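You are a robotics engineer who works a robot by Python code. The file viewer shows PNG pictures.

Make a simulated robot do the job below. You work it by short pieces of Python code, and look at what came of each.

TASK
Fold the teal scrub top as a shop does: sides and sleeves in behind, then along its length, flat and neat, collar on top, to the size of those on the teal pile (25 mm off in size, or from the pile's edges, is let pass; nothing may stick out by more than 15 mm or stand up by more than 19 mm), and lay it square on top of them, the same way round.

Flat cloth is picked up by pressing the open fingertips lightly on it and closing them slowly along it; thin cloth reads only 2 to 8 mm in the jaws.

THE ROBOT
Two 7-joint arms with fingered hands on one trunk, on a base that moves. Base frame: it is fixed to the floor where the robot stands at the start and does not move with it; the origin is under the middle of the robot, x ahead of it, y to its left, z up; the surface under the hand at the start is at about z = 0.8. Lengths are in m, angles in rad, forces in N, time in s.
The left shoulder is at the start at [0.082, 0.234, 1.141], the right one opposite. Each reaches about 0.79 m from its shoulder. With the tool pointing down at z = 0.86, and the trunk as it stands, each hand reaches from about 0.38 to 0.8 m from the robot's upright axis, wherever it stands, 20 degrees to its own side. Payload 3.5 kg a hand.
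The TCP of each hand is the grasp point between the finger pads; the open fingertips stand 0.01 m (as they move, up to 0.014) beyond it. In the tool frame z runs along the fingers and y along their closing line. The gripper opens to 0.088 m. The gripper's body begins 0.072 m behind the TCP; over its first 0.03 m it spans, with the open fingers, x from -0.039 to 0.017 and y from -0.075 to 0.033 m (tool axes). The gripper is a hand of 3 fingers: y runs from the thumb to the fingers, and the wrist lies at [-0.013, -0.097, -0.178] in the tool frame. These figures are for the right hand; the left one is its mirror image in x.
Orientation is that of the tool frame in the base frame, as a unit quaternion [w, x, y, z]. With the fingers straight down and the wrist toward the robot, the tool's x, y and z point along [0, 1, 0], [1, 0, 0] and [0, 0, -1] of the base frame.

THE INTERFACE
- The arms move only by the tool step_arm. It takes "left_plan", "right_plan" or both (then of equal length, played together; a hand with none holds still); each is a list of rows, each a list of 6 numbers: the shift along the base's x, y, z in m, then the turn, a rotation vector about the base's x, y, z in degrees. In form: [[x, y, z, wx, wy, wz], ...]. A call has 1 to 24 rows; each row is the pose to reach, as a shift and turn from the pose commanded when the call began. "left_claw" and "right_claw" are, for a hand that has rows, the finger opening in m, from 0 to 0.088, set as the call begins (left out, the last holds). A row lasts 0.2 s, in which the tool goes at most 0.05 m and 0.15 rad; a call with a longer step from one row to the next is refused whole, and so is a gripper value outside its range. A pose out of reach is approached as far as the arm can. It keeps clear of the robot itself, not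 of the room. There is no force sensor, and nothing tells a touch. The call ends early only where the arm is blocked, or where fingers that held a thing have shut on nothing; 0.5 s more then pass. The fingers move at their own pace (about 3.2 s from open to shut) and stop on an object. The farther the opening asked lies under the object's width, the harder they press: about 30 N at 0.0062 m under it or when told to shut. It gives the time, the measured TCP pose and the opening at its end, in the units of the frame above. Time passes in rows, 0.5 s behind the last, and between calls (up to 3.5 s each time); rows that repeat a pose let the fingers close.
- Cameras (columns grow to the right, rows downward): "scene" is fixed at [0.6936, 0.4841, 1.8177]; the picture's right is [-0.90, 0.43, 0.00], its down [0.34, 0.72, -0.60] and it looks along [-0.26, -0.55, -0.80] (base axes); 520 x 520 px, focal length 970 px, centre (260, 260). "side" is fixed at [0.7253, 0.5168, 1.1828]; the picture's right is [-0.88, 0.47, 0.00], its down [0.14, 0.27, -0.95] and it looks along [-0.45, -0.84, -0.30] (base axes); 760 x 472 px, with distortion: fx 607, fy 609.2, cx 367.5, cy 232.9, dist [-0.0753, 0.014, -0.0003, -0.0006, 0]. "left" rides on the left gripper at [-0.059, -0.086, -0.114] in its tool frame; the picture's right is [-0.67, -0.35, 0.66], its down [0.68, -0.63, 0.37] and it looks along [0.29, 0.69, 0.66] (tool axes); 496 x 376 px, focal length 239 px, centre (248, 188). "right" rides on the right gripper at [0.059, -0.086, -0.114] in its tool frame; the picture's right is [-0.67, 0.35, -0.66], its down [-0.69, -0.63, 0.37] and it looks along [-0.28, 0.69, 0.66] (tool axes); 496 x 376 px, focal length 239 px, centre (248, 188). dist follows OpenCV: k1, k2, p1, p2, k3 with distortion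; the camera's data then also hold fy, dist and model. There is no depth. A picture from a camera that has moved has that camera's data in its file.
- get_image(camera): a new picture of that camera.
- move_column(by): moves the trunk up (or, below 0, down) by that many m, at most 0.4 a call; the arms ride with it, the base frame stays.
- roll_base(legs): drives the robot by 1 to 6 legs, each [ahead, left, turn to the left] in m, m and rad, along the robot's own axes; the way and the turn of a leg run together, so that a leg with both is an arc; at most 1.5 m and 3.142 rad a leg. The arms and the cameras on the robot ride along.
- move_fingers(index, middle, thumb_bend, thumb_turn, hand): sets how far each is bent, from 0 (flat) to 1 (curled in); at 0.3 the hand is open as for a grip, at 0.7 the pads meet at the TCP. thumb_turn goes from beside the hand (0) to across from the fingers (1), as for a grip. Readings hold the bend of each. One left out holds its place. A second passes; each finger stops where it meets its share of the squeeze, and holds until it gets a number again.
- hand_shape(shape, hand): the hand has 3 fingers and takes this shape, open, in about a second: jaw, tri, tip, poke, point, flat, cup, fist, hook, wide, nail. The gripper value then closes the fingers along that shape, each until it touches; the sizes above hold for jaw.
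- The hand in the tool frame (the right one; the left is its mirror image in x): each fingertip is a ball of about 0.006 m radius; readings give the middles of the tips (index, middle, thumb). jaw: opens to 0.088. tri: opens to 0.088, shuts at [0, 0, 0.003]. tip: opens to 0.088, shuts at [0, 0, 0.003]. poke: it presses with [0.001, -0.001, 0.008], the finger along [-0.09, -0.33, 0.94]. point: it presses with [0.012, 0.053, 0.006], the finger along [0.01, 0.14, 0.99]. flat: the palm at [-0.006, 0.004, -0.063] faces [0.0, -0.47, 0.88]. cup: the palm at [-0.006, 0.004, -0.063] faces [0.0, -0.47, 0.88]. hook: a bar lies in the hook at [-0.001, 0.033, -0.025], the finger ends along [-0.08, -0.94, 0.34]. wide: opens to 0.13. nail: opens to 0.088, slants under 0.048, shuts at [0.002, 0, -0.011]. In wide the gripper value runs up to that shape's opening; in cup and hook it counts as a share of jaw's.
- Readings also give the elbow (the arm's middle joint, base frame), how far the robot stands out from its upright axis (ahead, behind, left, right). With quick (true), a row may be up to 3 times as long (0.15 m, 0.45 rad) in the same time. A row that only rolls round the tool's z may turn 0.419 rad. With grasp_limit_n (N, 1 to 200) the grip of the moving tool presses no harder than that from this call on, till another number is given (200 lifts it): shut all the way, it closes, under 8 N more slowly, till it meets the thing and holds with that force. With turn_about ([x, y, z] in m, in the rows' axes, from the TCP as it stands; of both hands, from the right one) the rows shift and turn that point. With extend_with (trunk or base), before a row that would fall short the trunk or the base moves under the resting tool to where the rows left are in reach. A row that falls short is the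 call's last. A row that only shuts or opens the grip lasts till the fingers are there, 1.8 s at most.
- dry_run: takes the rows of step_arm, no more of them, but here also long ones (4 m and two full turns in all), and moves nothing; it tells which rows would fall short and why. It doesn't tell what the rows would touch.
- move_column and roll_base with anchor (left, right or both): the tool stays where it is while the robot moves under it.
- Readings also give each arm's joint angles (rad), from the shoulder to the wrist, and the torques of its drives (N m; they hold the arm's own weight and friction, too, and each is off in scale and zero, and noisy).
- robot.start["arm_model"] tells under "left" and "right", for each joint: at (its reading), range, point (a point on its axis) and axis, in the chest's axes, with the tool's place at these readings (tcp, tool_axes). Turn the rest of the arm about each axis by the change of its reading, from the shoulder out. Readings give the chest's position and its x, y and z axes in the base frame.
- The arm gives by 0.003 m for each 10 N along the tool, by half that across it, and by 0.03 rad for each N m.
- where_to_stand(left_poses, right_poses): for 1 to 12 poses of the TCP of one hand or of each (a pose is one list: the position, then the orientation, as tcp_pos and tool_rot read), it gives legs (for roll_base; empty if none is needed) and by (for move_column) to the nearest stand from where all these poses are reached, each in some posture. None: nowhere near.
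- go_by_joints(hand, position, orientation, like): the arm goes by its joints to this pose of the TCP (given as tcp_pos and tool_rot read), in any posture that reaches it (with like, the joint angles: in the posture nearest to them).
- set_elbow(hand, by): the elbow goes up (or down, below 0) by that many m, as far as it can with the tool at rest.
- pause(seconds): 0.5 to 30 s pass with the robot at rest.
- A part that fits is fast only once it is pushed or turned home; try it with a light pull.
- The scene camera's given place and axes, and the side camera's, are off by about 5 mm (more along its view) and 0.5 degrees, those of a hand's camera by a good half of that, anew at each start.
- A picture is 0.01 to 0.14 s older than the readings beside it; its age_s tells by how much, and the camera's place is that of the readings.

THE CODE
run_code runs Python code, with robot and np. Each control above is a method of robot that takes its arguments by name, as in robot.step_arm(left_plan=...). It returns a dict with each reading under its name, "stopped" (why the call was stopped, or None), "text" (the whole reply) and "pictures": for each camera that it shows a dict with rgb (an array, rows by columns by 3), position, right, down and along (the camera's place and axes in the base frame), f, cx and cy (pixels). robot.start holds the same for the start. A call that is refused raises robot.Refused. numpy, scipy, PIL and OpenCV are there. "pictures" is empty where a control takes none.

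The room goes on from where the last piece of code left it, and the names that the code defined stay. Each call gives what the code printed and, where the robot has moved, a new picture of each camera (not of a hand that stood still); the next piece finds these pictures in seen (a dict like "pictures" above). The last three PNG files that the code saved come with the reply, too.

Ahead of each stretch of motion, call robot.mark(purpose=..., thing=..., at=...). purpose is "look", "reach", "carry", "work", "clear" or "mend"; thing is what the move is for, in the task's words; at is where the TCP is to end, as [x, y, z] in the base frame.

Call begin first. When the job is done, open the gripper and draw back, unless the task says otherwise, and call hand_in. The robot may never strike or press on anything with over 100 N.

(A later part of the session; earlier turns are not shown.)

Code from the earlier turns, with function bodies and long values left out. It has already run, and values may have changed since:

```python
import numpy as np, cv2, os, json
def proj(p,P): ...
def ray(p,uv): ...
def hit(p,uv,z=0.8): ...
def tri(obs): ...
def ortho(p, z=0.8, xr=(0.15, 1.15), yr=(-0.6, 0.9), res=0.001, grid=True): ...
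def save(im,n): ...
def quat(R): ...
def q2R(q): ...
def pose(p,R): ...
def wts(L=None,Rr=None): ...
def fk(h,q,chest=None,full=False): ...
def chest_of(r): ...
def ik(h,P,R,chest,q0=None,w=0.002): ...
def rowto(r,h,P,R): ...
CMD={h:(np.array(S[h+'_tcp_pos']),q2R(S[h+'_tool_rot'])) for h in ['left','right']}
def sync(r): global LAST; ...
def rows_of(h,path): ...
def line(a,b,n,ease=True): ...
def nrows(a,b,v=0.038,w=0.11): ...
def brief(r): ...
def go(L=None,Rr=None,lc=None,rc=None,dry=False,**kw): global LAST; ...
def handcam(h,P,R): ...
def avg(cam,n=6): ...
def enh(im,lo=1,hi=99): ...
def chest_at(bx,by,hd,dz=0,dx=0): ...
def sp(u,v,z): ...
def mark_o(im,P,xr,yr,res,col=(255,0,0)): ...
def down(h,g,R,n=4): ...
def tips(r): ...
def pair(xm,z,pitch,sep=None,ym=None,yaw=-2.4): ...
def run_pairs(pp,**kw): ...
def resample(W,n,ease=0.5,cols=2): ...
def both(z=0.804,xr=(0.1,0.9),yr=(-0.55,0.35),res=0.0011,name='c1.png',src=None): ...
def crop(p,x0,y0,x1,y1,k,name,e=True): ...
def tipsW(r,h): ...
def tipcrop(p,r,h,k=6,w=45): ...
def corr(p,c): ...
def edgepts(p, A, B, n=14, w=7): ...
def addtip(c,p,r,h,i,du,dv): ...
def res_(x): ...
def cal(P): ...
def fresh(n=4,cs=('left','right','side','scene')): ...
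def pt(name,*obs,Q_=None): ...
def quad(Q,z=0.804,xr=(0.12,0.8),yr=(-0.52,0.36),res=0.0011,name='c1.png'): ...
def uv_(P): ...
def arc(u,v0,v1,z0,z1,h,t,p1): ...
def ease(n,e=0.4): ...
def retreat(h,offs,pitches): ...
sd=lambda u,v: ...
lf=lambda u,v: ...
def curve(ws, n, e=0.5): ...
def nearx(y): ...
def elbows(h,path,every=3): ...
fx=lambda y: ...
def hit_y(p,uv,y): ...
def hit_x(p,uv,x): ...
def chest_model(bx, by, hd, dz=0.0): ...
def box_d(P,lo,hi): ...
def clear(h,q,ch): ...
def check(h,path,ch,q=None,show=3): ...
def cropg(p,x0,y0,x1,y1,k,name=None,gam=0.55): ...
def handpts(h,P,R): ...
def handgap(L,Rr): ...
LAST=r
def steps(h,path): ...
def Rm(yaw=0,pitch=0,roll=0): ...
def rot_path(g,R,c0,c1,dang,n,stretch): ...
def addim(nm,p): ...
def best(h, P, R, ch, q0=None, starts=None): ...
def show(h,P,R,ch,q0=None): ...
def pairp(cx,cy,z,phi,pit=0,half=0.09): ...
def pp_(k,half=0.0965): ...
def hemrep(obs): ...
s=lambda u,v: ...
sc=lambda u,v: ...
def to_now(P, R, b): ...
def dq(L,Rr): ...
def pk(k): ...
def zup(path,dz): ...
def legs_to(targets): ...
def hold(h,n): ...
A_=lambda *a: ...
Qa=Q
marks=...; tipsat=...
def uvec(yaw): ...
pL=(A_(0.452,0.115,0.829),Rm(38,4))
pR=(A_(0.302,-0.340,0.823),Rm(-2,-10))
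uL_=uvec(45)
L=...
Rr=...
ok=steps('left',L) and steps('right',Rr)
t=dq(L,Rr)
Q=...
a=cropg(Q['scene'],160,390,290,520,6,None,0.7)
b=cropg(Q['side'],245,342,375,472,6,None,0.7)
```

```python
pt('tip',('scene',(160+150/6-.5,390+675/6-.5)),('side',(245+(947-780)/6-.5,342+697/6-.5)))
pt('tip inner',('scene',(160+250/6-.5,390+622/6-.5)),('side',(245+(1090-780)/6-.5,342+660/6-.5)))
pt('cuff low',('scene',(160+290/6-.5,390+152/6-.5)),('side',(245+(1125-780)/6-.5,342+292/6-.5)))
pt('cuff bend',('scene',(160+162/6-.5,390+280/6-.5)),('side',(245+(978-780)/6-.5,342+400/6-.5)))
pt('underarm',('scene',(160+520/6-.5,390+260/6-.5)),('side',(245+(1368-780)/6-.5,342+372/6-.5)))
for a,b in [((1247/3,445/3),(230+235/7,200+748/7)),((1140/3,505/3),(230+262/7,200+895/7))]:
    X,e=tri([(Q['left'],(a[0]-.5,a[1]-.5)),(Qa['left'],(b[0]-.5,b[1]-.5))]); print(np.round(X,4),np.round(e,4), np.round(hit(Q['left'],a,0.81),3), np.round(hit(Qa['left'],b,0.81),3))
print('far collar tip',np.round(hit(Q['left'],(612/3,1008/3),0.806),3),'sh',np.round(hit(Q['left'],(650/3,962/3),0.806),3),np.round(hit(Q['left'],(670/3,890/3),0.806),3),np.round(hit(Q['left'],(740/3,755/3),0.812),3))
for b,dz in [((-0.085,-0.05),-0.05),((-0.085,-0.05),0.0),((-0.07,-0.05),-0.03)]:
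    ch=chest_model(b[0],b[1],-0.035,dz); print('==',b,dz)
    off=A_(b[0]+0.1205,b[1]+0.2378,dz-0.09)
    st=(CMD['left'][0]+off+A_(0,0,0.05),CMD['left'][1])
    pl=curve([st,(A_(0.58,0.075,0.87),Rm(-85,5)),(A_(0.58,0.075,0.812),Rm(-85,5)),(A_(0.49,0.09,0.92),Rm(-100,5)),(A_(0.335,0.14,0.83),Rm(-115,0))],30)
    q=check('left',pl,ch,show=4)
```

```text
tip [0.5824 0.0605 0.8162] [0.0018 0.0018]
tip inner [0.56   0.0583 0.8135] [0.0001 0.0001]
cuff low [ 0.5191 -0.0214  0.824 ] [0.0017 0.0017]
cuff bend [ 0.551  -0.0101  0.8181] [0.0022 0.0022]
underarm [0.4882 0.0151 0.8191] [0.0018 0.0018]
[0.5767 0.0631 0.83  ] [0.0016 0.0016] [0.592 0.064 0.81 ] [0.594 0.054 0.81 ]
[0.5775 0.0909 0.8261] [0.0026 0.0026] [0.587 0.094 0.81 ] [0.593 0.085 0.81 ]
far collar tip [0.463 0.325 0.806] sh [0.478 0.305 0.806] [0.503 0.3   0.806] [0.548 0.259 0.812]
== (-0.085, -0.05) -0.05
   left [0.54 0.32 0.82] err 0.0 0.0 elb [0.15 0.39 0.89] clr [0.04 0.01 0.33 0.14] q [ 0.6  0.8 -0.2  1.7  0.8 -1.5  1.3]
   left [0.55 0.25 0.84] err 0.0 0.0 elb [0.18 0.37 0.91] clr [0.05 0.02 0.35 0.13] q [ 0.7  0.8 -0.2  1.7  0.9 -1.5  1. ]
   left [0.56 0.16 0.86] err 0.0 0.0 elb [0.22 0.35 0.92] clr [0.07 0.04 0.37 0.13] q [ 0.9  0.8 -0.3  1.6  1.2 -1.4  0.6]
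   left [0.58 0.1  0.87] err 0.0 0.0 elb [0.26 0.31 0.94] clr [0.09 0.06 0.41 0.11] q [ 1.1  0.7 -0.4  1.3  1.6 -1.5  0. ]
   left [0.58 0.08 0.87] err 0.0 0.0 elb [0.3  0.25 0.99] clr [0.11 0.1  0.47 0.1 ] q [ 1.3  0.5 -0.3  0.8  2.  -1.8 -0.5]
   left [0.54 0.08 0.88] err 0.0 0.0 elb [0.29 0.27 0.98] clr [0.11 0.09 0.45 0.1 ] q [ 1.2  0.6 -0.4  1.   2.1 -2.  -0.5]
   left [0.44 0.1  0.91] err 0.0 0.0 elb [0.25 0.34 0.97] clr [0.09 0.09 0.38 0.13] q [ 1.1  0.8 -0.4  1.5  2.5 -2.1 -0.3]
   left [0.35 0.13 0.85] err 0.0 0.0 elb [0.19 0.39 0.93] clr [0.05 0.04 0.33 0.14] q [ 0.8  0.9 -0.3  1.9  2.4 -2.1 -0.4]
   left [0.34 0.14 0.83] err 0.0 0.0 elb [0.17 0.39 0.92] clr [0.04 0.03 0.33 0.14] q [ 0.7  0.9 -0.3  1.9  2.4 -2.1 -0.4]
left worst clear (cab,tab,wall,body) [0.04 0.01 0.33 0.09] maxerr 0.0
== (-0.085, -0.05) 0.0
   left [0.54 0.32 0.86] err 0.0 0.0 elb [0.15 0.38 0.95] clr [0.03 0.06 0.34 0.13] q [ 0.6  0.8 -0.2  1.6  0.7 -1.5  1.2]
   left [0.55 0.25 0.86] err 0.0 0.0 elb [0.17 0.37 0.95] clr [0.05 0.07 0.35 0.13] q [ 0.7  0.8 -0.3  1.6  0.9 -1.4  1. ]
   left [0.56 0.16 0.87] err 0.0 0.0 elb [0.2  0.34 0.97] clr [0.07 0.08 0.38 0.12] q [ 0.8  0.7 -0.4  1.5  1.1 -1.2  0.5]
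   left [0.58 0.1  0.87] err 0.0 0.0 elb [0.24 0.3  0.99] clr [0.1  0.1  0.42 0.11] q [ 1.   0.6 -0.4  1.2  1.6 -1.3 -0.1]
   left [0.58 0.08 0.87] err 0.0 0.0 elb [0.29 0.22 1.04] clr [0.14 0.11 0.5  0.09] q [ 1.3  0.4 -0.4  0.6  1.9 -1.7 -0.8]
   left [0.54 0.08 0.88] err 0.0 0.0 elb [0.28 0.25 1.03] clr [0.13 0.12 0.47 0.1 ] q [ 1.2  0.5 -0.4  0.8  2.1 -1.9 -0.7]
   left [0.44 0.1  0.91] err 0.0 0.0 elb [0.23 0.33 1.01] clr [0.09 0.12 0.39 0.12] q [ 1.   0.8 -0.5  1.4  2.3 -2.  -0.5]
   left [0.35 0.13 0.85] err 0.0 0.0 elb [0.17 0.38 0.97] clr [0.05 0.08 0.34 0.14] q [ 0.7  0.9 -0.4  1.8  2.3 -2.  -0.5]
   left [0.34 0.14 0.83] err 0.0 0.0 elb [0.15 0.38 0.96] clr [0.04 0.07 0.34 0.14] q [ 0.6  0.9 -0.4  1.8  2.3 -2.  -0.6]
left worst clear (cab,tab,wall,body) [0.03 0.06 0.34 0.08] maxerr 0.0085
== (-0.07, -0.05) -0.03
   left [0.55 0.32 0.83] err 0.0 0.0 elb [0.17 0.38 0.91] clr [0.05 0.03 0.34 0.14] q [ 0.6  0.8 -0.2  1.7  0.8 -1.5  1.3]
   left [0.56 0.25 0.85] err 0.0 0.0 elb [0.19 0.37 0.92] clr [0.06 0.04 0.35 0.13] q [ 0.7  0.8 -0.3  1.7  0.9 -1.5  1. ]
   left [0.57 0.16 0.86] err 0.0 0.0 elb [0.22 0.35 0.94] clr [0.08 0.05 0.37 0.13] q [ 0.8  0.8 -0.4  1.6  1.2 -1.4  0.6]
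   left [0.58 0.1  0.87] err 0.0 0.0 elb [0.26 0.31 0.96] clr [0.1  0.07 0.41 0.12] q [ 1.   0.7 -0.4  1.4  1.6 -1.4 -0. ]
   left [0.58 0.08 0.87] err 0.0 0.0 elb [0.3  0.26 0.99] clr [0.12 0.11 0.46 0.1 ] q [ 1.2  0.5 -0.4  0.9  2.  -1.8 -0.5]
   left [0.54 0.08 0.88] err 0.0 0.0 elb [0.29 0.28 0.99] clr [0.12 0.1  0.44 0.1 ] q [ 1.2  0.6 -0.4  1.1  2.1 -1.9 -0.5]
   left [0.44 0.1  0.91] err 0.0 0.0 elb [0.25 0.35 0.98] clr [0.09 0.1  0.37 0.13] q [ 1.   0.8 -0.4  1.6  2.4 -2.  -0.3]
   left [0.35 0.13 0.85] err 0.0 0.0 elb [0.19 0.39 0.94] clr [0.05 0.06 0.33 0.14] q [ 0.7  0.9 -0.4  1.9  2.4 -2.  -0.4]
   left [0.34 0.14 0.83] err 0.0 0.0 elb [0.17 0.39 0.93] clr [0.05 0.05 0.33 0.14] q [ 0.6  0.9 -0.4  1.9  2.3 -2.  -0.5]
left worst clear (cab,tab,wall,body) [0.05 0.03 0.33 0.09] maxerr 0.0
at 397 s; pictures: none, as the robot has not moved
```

```python
robot.mark(purpose='reach',thing='far sleeve and hem corner of the teal scrub top',at=[0.582,0.075,0.86])
r=robot.roll_base(legs=legs_to([(-0.075,-0.05)]),anchor='both'); sync(r); brief(r)
if not r['stopped']:
    r=robot.move_column(by=-0.11,anchor='both'); sync(r); brief(r)
aL=(A_(0.582,0.076,0.862),Rm(-88,5)); aR=(A_(0.535,-0.342,0.862),Rm(10,5))
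L=curve([CMD['left'],(A_(0.55,0.11,0.89),Rm(-35,8)),aL],18)
Rr=curve([CMD['right'],aR],18)
print(steps('left',L),steps('right',Rr),dq(L,Rr))
check('left',L,chest_of(LAST),show=4)
```

```text
stopped: None t 401.5
  left [0.5007 0.1478 0.9016] w 0.0334 q [ 0.56  0.37 -0.42  1.65  0.37 -1.76  1.55] elb [0.144, 0.261, 0.985] tq [10.53, 1.91, 2.82, 4.01, -0.15, 0.07, 0.01]
  right [ 0.4293 -0.3415  0.8909] w 0.0319 q [ 1.08  1.22 -1.48  1.9   0.63 -0.93  1.74] elb [0.134, -0.537, 1.194] tq [10.12, 6.2, 6.17, 0.49, -0.22, -0.1, -0.06]
  base [-0.0763, -0.0497, -0.04] chest [-0.0824, -0.0516, 1.2232] [0.997, -0.0376, -0.0683] [-0.299, 0.156] [0.61, 0.24, 0.39, 0.55]
stopped: None t 403.8
  left [0.5002 0.1473 0.9025] w 0.0334 q [ 0.72  0.26 -0.17  1.97  0.56 -2.27  1.49] elb [0.193, 0.222, 0.868] tq [9.48, 2.17, 1.54, 3.43, -0.11, 0.08, 0.03]
  right [ 0.4288 -0.3421  0.8918] w 0.0319 q [ 1.35  1.51 -1.39  2.21  0.97 -1.09  1.68] elb [0.131, -0.562, 1.15] tq [7.77, 5.33, 5.92, -0.29, -0.37, 0.0, -0.07]
  base [-0.0764, -0.0498, -0.04] chest [-0.0466, -0.0534, 1.1113] [0.9817, -0.0369, -0.1867] [-0.189, 0.266] [0.61, 0.24, 0.34, 0.58]
left 18 max step 0.008 0.137
right 18 max step 0.008 0.013
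True True every row is in reach
   left [0.5  0.15 0.9 ] err 0.0 0.0 elb [0.19 0.23 0.87] clr [ 0.1  -0.01  0.49  0.08] q [ 0.7  0.3 -0.2  2.   0.6 -2.2  1.4]
   left [0.52 0.13 0.9 ] err 0.0 0.0 elb [0.2  0.27 0.89] clr [0.09 0.01 0.45 0.1 ] q [ 0.7  0.5 -0.2  1.9  0.8 -1.9  1.1]
   left [0.55 0.11 0.89] err 0.0 0.0 elb [0.22 0.29 0.92] clr [0.09 0.03 0.43 0.1 ] q [ 0.8  0.5 -0.1  1.7  1.2 -1.6  0.4]
   left [0.57 0.09 0.88] err 0.0 0.0 elb [0.26 0.26 0.95] clr [0.11 0.06 0.46 0.1 ] q [ 1.   0.5 -0.1  1.2  1.6 -1.7 -0.2]
   left [0.58 0.08 0.86] err 0.0 0.0 elb [0.3  0.22 1.  ] clr [0.13 0.11 0.5  0.09] q [ 1.2  0.4 -0.1  0.7  1.8 -1.9 -0.7]
   left [0.58 0.08 0.86] err 0.0 0.0 elb [0.3  0.21 1.02] clr [0.13 0.1  0.51 0.09] q [ 1.3  0.4 -0.1  0.6  1.8 -1.9 -0.8]
left worst clear (cab,tab,wall,body) [ 0.09 -0.01  0.43  0.08] maxerr 0.0
at 404 s; pictures: scene, side
```

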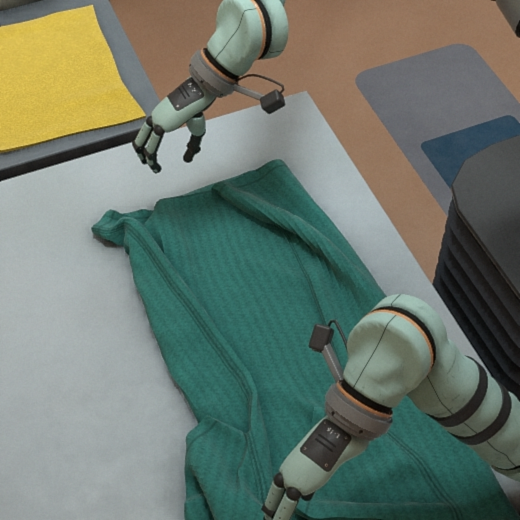

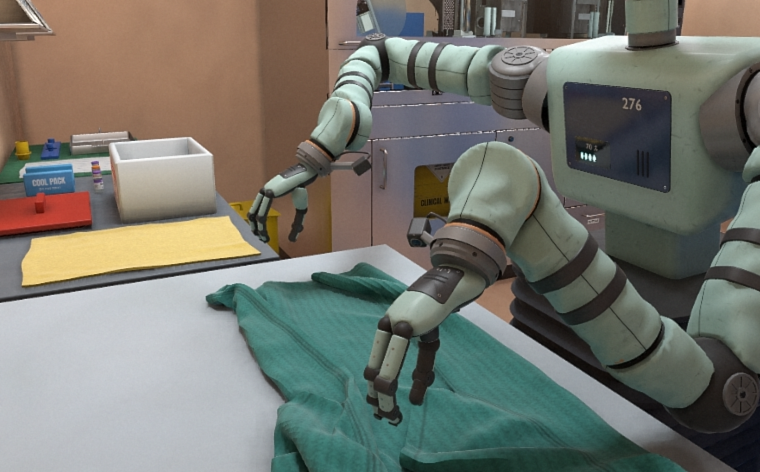

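```python
r=robot.set_elbow(hand='left',by=0.08); sync(r); brief(r)
L=curve([CMD['left'],(A_(0.55,0.11,0.89),Rm(-35,8)),aL],18)
Rr=curve([CMD['right'],aR],18)
ok=steps('left',L) and steps('right',Rr); t=dq(L,Rr); print(ok,t)
check('left',L,chest_of(LAST),show=0)
if ok and 'every row' in t:
    r=go(L,Rr,lc=0.046,rc=0.046); tips(r)
    Q=fresh(4)
    gL=(A_(0.582,0.076,0.812),Rm(-88,3)); gR=(A_(0.535,-0.342,0.812),Rm(10,3))
    save(marks(Q['left'],tipsat('left',*gL)),'c1.png'); save(marks(Q['right'],tipsat('right',*gR)),'c2.png')
    save(np.hstack([marks(Q['scene'],tipsat('right',*gR),6,box=(60,160,180,280)),marks(Q['side'],tipsat('right',*gR),6,box=(170,235,290,355))]),'c3.png')
```

```text
stopped: None t 405.0
  left [0.5007 0.1476 0.9022] w 0.0334 q [ 0.89  0.72 -0.56  1.99  1.04 -2.31  2.05] elb [0.229, 0.327, 0.949] tq [10.0, 3.45, 4.92, 2.09, -0.23, -0.08, 0.0]
  right [ 0.4296 -0.3416  0.891 ] w 0.0319 q [ 1.36  1.52 -1.39  2.22  0.97 -1.1   1.68] elb [0.131, -0.562, 1.149] tq [8.16, 5.61, 6.24, 0.18, -0.28, -0.11, -0.05]
  base [-0.0764, -0.0498, -0.04] chest [-0.0456, -0.0532, 1.1098] [0.9813, -0.0369, -0.1889] [-0.189, 0.266] [0.61, 0.24, 0.46, 0.58]
left 18 max step 0.008 0.137
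right 18 max step 0.008 0.013
True every row is in reach
left worst clear (cab,tab,wall,body) [0.08 0.07 0.36 0.09] maxerr 0.0
stopped: None t 409.8
  left [0.5825 0.0769 0.8613] w 0.0449 q [ 1.32  0.55 -0.55  0.68  2.13 -1.73 -0.77] elb [0.305, 0.241, 1.03] tq [15.22, 4.39, 3.05, 2.86, 0.48, 0.14, -0.02]
  right [ 0.5351 -0.3408  0.862 ] w 0.0438 q [ 1.41  1.26 -1.42  1.68  1.22 -0.78  1.06] elb [0.194, -0.525, 1.121] tq [11.66, 5.68, 6.92, -0.25, -0.14, 0.11, -0.05]
  base [-0.0764, -0.0498, -0.04] chest [-0.0445, -0.0531, 1.1098] [0.9811, -0.0369, -0.1899] [-0.189, 0.266] [0.72, 0.24, 0.38, 0.54]
left [[-0.0048, 0.0292, 0.0027], [0.0093, 0.0286, 0.0027], [-0.0003, -0.0292, 0.0025]] [0.49, 0.49, 0.51, 1.0] [-0.16  0.31 -0.06] [ 0.0005  0.0009 -0.0007]
right [[0.0052, 0.0287, 0.0028], [-0.0101, 0.0278, 0.0039], [0.0001, -0.0295, 0.0032]] [0.5, 0.49, 0.5, 1.0] [ 0.22 -0.19  0.16] [0.0001 0.0012 0.    ]
at 410 s; pictures: scene, right, left, side, c1.png, c2.png, c3.png
```

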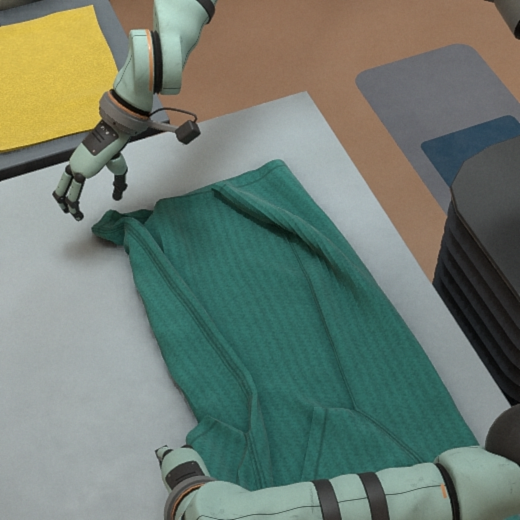

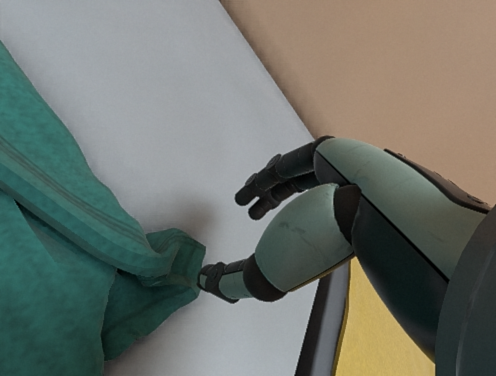

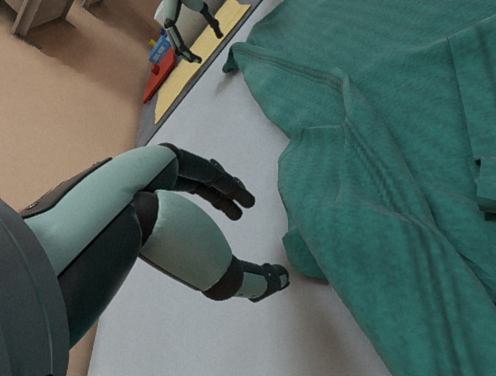

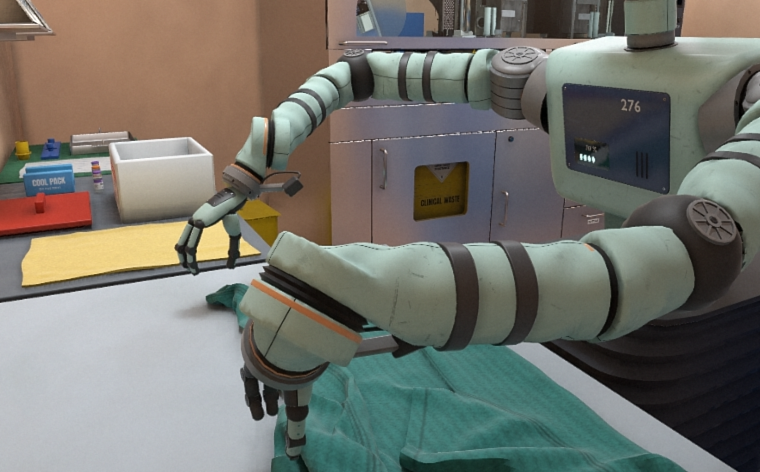

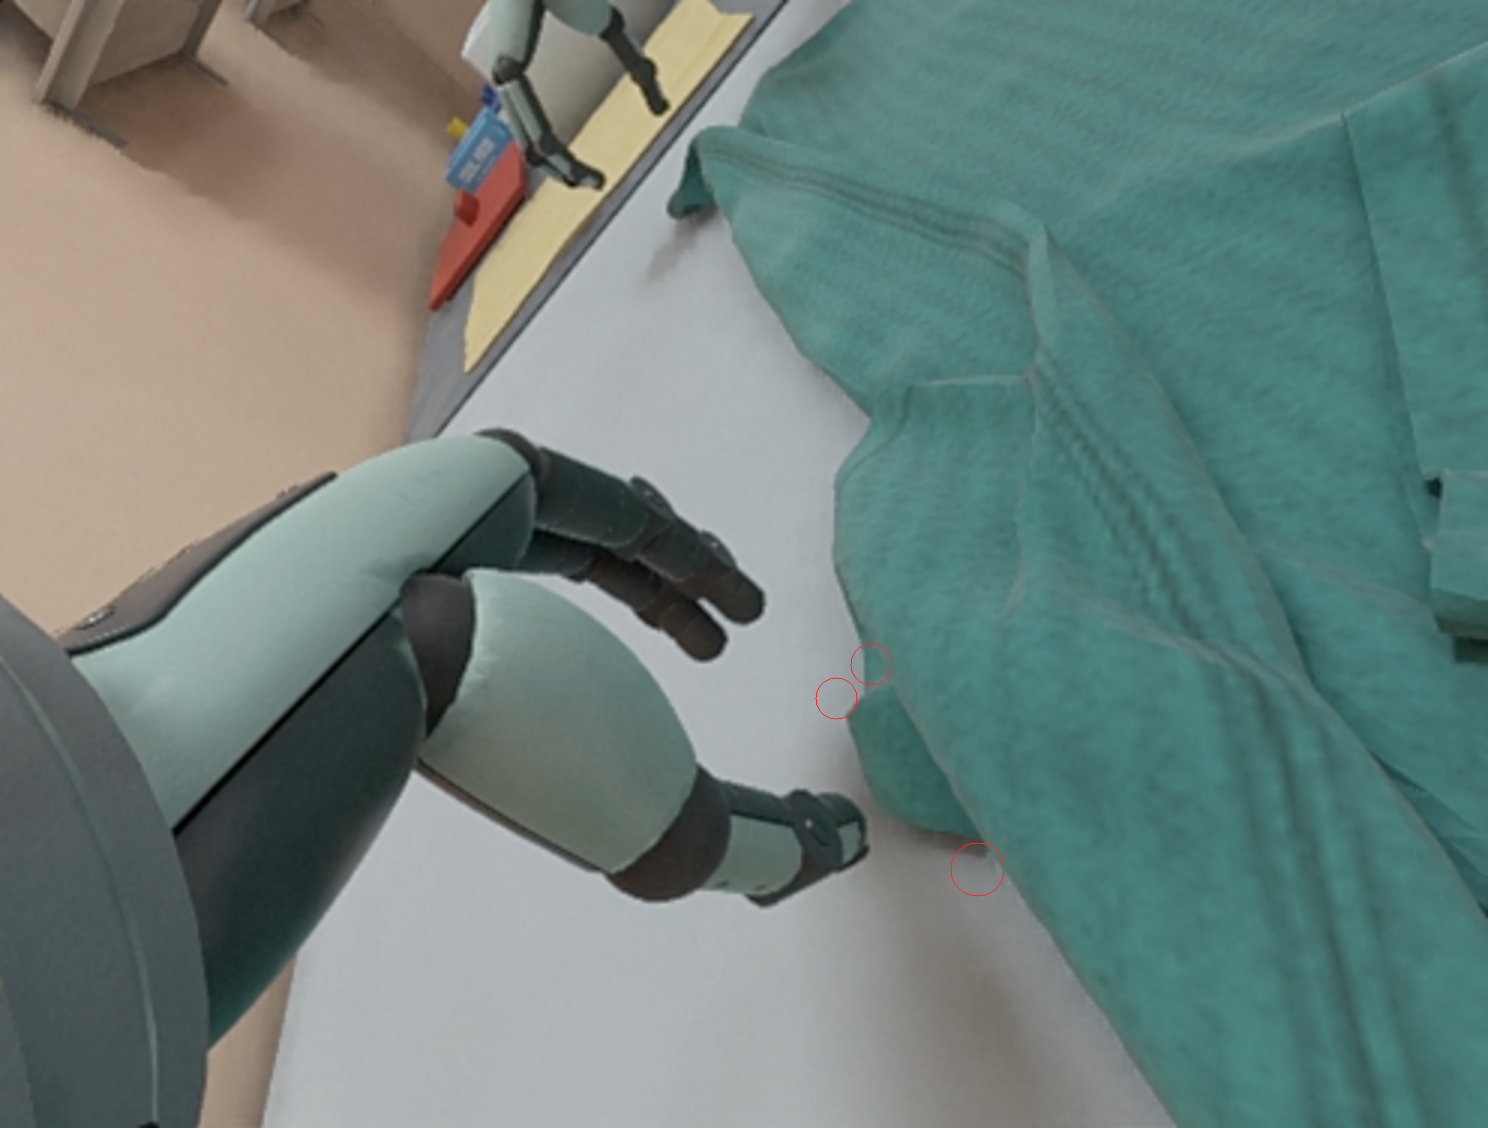

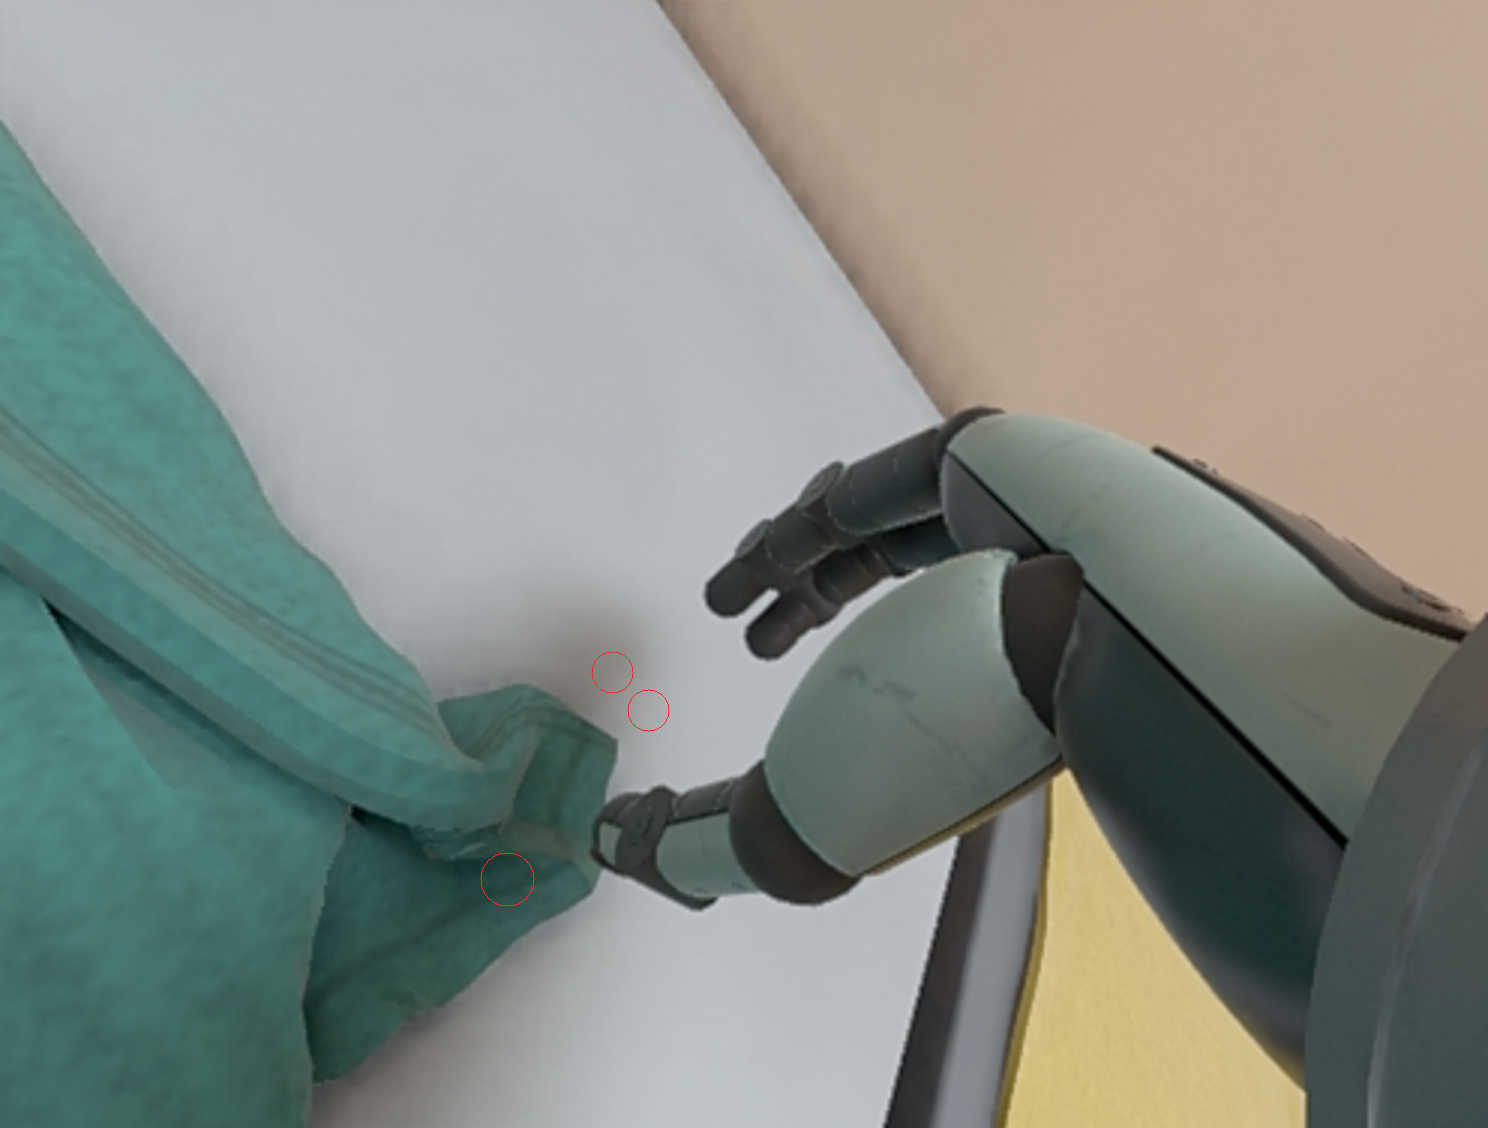

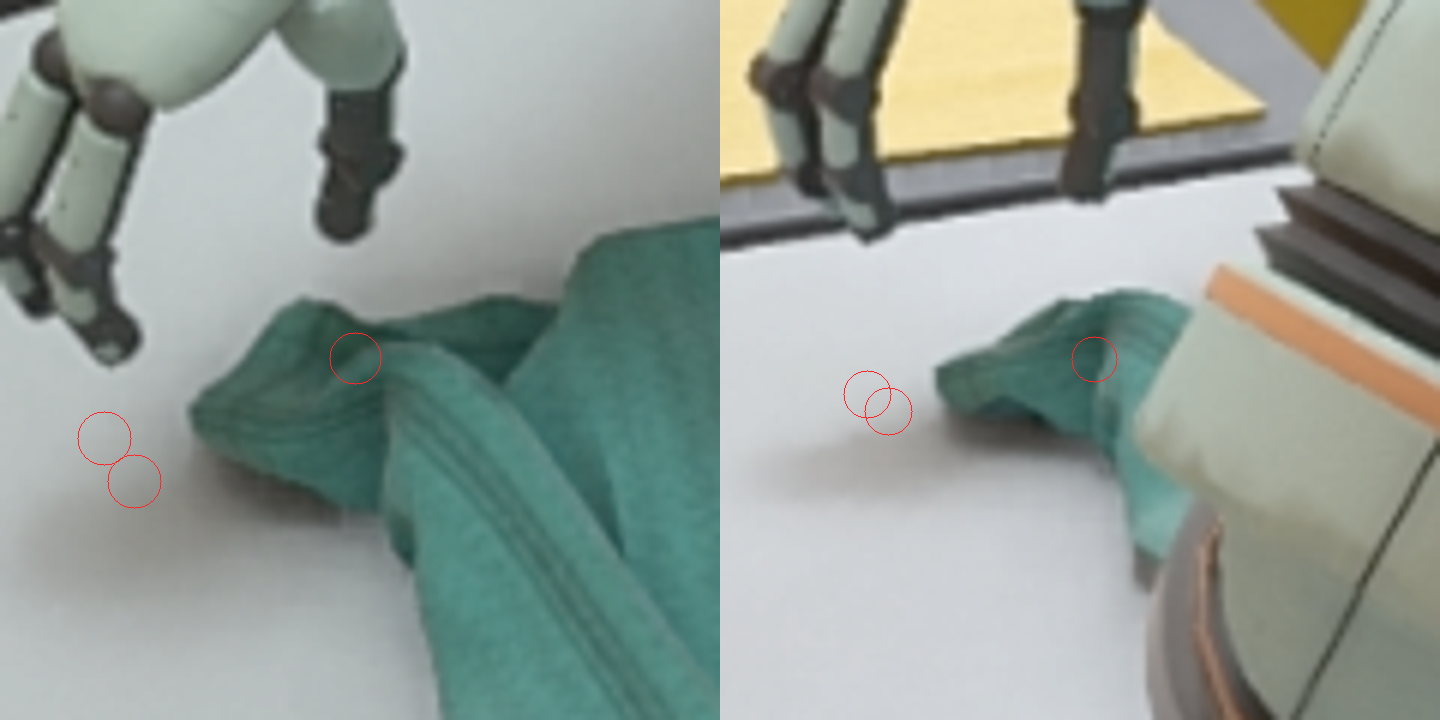

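```python
for uv in [(845,715),(885,815),(985,840),(893,680),(865,660)]:
    print(uv,np.round(hit(Q['left'],(uv[0]/3-.5,uv[1]/3-.5),0.812),3),np.round(hit(Q['left'],(uv[0]/3-.5,uv[1]/3-.5),0.822),3))
print(tri([(Q['left'],(845/3-.5,715/3-.5)),(Q['scene'],(160+150/6-.5,390+675/6-.5))]))
for uv in [(617,742),(530,685),(440,703),(600,880),(590,895),(470,760)]:
    print(uv,np.round(hit(Q['right'],(uv[0]/3-.5,uv[1]/3-.5),0.815),3))
gR=(A_(0.533,-0.340,0.8115),Rm(70,2))
gL=(A_(0.579,0.076,0.8115),Rm(-90,2))
print(dq([gL],[gR]))
save(marks(Q['right'],tipsat('right',*gR),5,box=(100,180,260,360)),'c1.png')
save(np.hstack([marks(Q['scene'],tipsat('right',*gR),6,box=(60,160,180,280)),marks(Q['side'],tipsat('right',*gR),6,box=(170,235,290,355))]),'c2.png')
```

```text
(845, 715) [0.592 0.055 0.812] [0.587 0.062 0.822]
(885, 815) [0.593 0.084 0.812] [0.589 0.09  0.822]
(985, 840) [0.575 0.102 0.812] [0.571 0.107 0.822]
(893, 680) [0.575 0.056 0.812] [0.571 0.063 0.822]
(865, 660) [0.579 0.045 0.812] [0.575 0.053 0.822]
(array([0.58275668, 0.06788797, 0.8312383 ]), [np.float64(0.0006386549951527354), np.float64(0.0006386549951527034)])
(617, 742) [ 0.546 -0.344  0.815]
(530, 685) [ 0.537 -0.318  0.815]
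(440, 703) [ 0.518 -0.308  0.815]
(600, 880) [ 0.517 -0.362  0.815]
(590, 895) [ 0.513 -0.362  0.815]
(470, 760) [ 0.514 -0.321  0.815]
every row is in reach
at 410 s; pictures: scene, side, c1.png, c2.png
```

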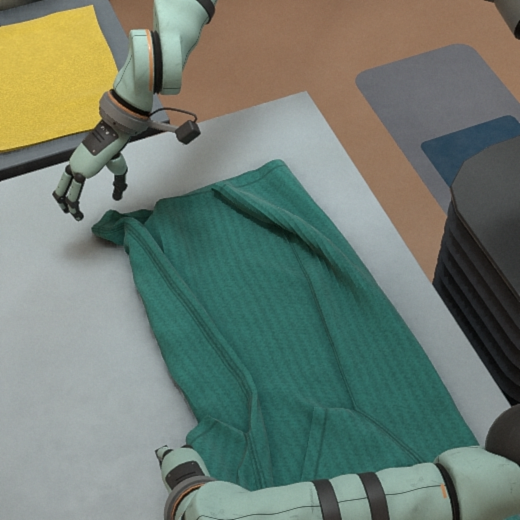

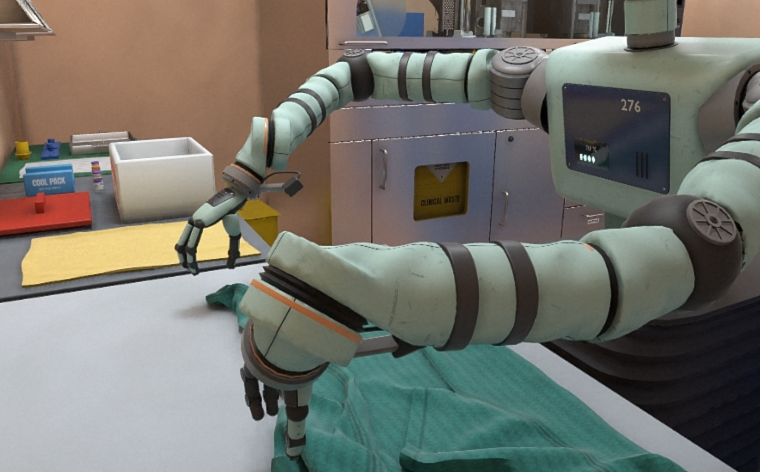

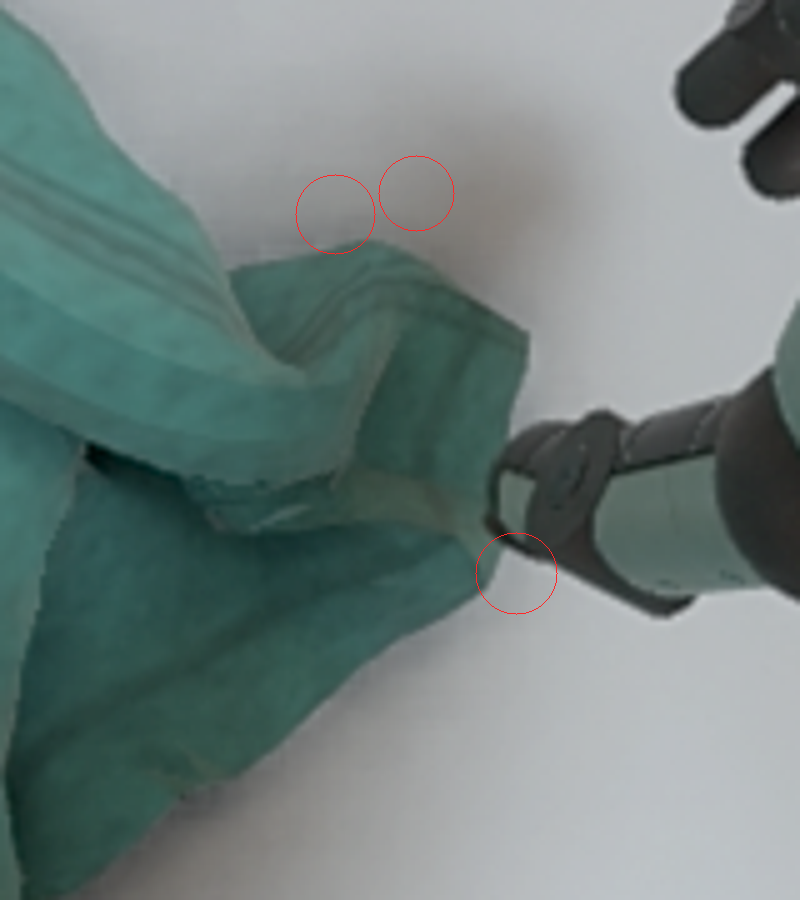

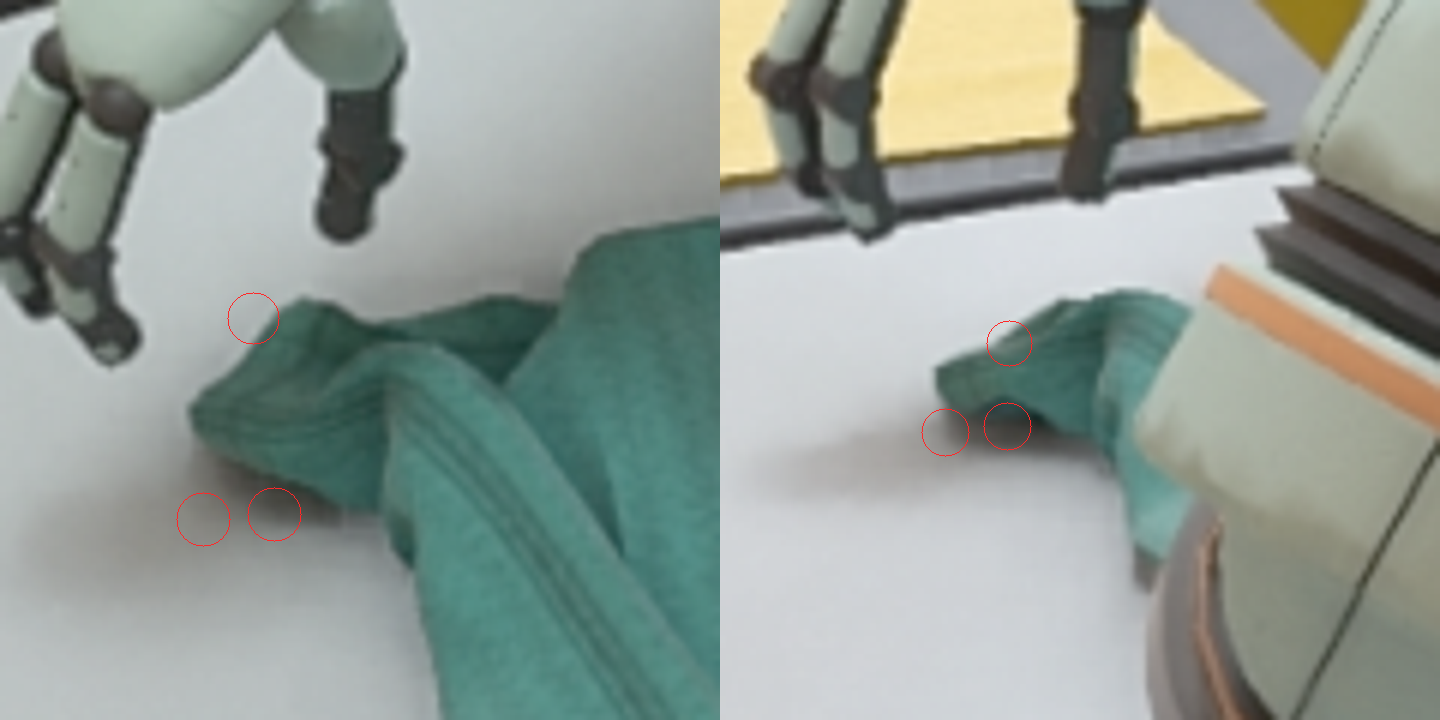

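```python
gR=(A_(0.529,-0.341,0.8112),Rm(75,2)); gL=(A_(0.579,0.076,0.8118),Rm(-90,2))
Rr=curve([CMD['right'],(A_(0.529,-0.341,0.845),Rm(72,2)),gR],12)
L=line(CMD['left'],gL,12)
ok=steps('left',L) and steps('right',Rr); t=dq(L,Rr); print(ok,t)
if ok and 'every row' in t:
    r=go(L,Rr)
    r=go([gL]*10,[gR]*10,lc=0.0,rc=0.0); tips(r)
    Q=fresh(3)
    cropg(Q['left'],140,130,400,376,5,'c1.png',0.7); cropg(Q['right'],100,130,360,376,5,'c2.png',0.7)
```

```text
left 12 max step 0.005 0.007
right 12 max step 0.023 0.124
True every row is in reach
stopped: None t 412.7
  left [0.5796 0.0766 0.812 ] w 0.0449 q [ 1.32  0.47 -0.57  0.53  2.05 -1.68 -0.92] elb [0.305, 0.219, 1.021] tq [13.31, 3.79, 1.76, 2.63, 0.31, 0.0, 0.02]
  right [ 0.5291 -0.3404  0.8109] w 0.0438 q [ 1.25  0.96 -1.14  0.98  2.51 -1.3  -0.96] elb [0.232, -0.477, 1.052] tq [12.86, 7.47, 5.04, 0.64, 0.19, 0.02, -0.01]
  base [-0.0764, -0.0498, -0.04] chest [-0.0448, -0.0534, 1.1102] [0.9812, -0.0368, -0.1893] [-0.189, 0.266] [0.72, 0.24, 0.36, 0.48]
stopped: None t 417.1
  left [0.5793 0.0768 0.8126] w 0.0 q [ 1.32  0.47 -0.57  0.53  2.05 -1.68 -0.92] elb [0.306, 0.219, 1.021] tq [13.35, 3.56, 1.78, 2.52, 0.18, 0.06, -0.07]
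  right [ 0.5289 -0.3402  0.8117] w 0.0 q [ 1.25  0.96 -1.14  0.98  2.51 -1.29 -0.96] elb [0.232, -0.477, 1.052] tq [12.14, 6.97, 4.92, 0.29, 0.13, -0.06, -0.04]
  base [-0.0764, -0.0498, -0.04] chest [-0.0453, -0.0532, 1.11] [0.9813, -0.0369, -0.189] [-0.189, 0.266] [0.72, 0.24, 0.36, 0.48]
left [[-0.005, 0.0018, 0.0039], [0.0099, 0.0017, 0.0036], [-0.0001, -0.0112, 0.0041]] [0.7, 0.71, 0.69, 1.0] [0.05 0.23 0.23] [0.0003 0.0008 0.0008]
right [[0.0061, 0.0028, 0.0029], [-0.0101, 0.0017, 0.0051], [-0.0008, -0.0091, 0.0027]] [0.7, 0.7, 0.7, 1.0] [-0.14  0.05 -0.06] [-0.0001  0.0008  0.0005]
at 417 s; pictures: scene, right, left, side, c1.png, c2.png
```

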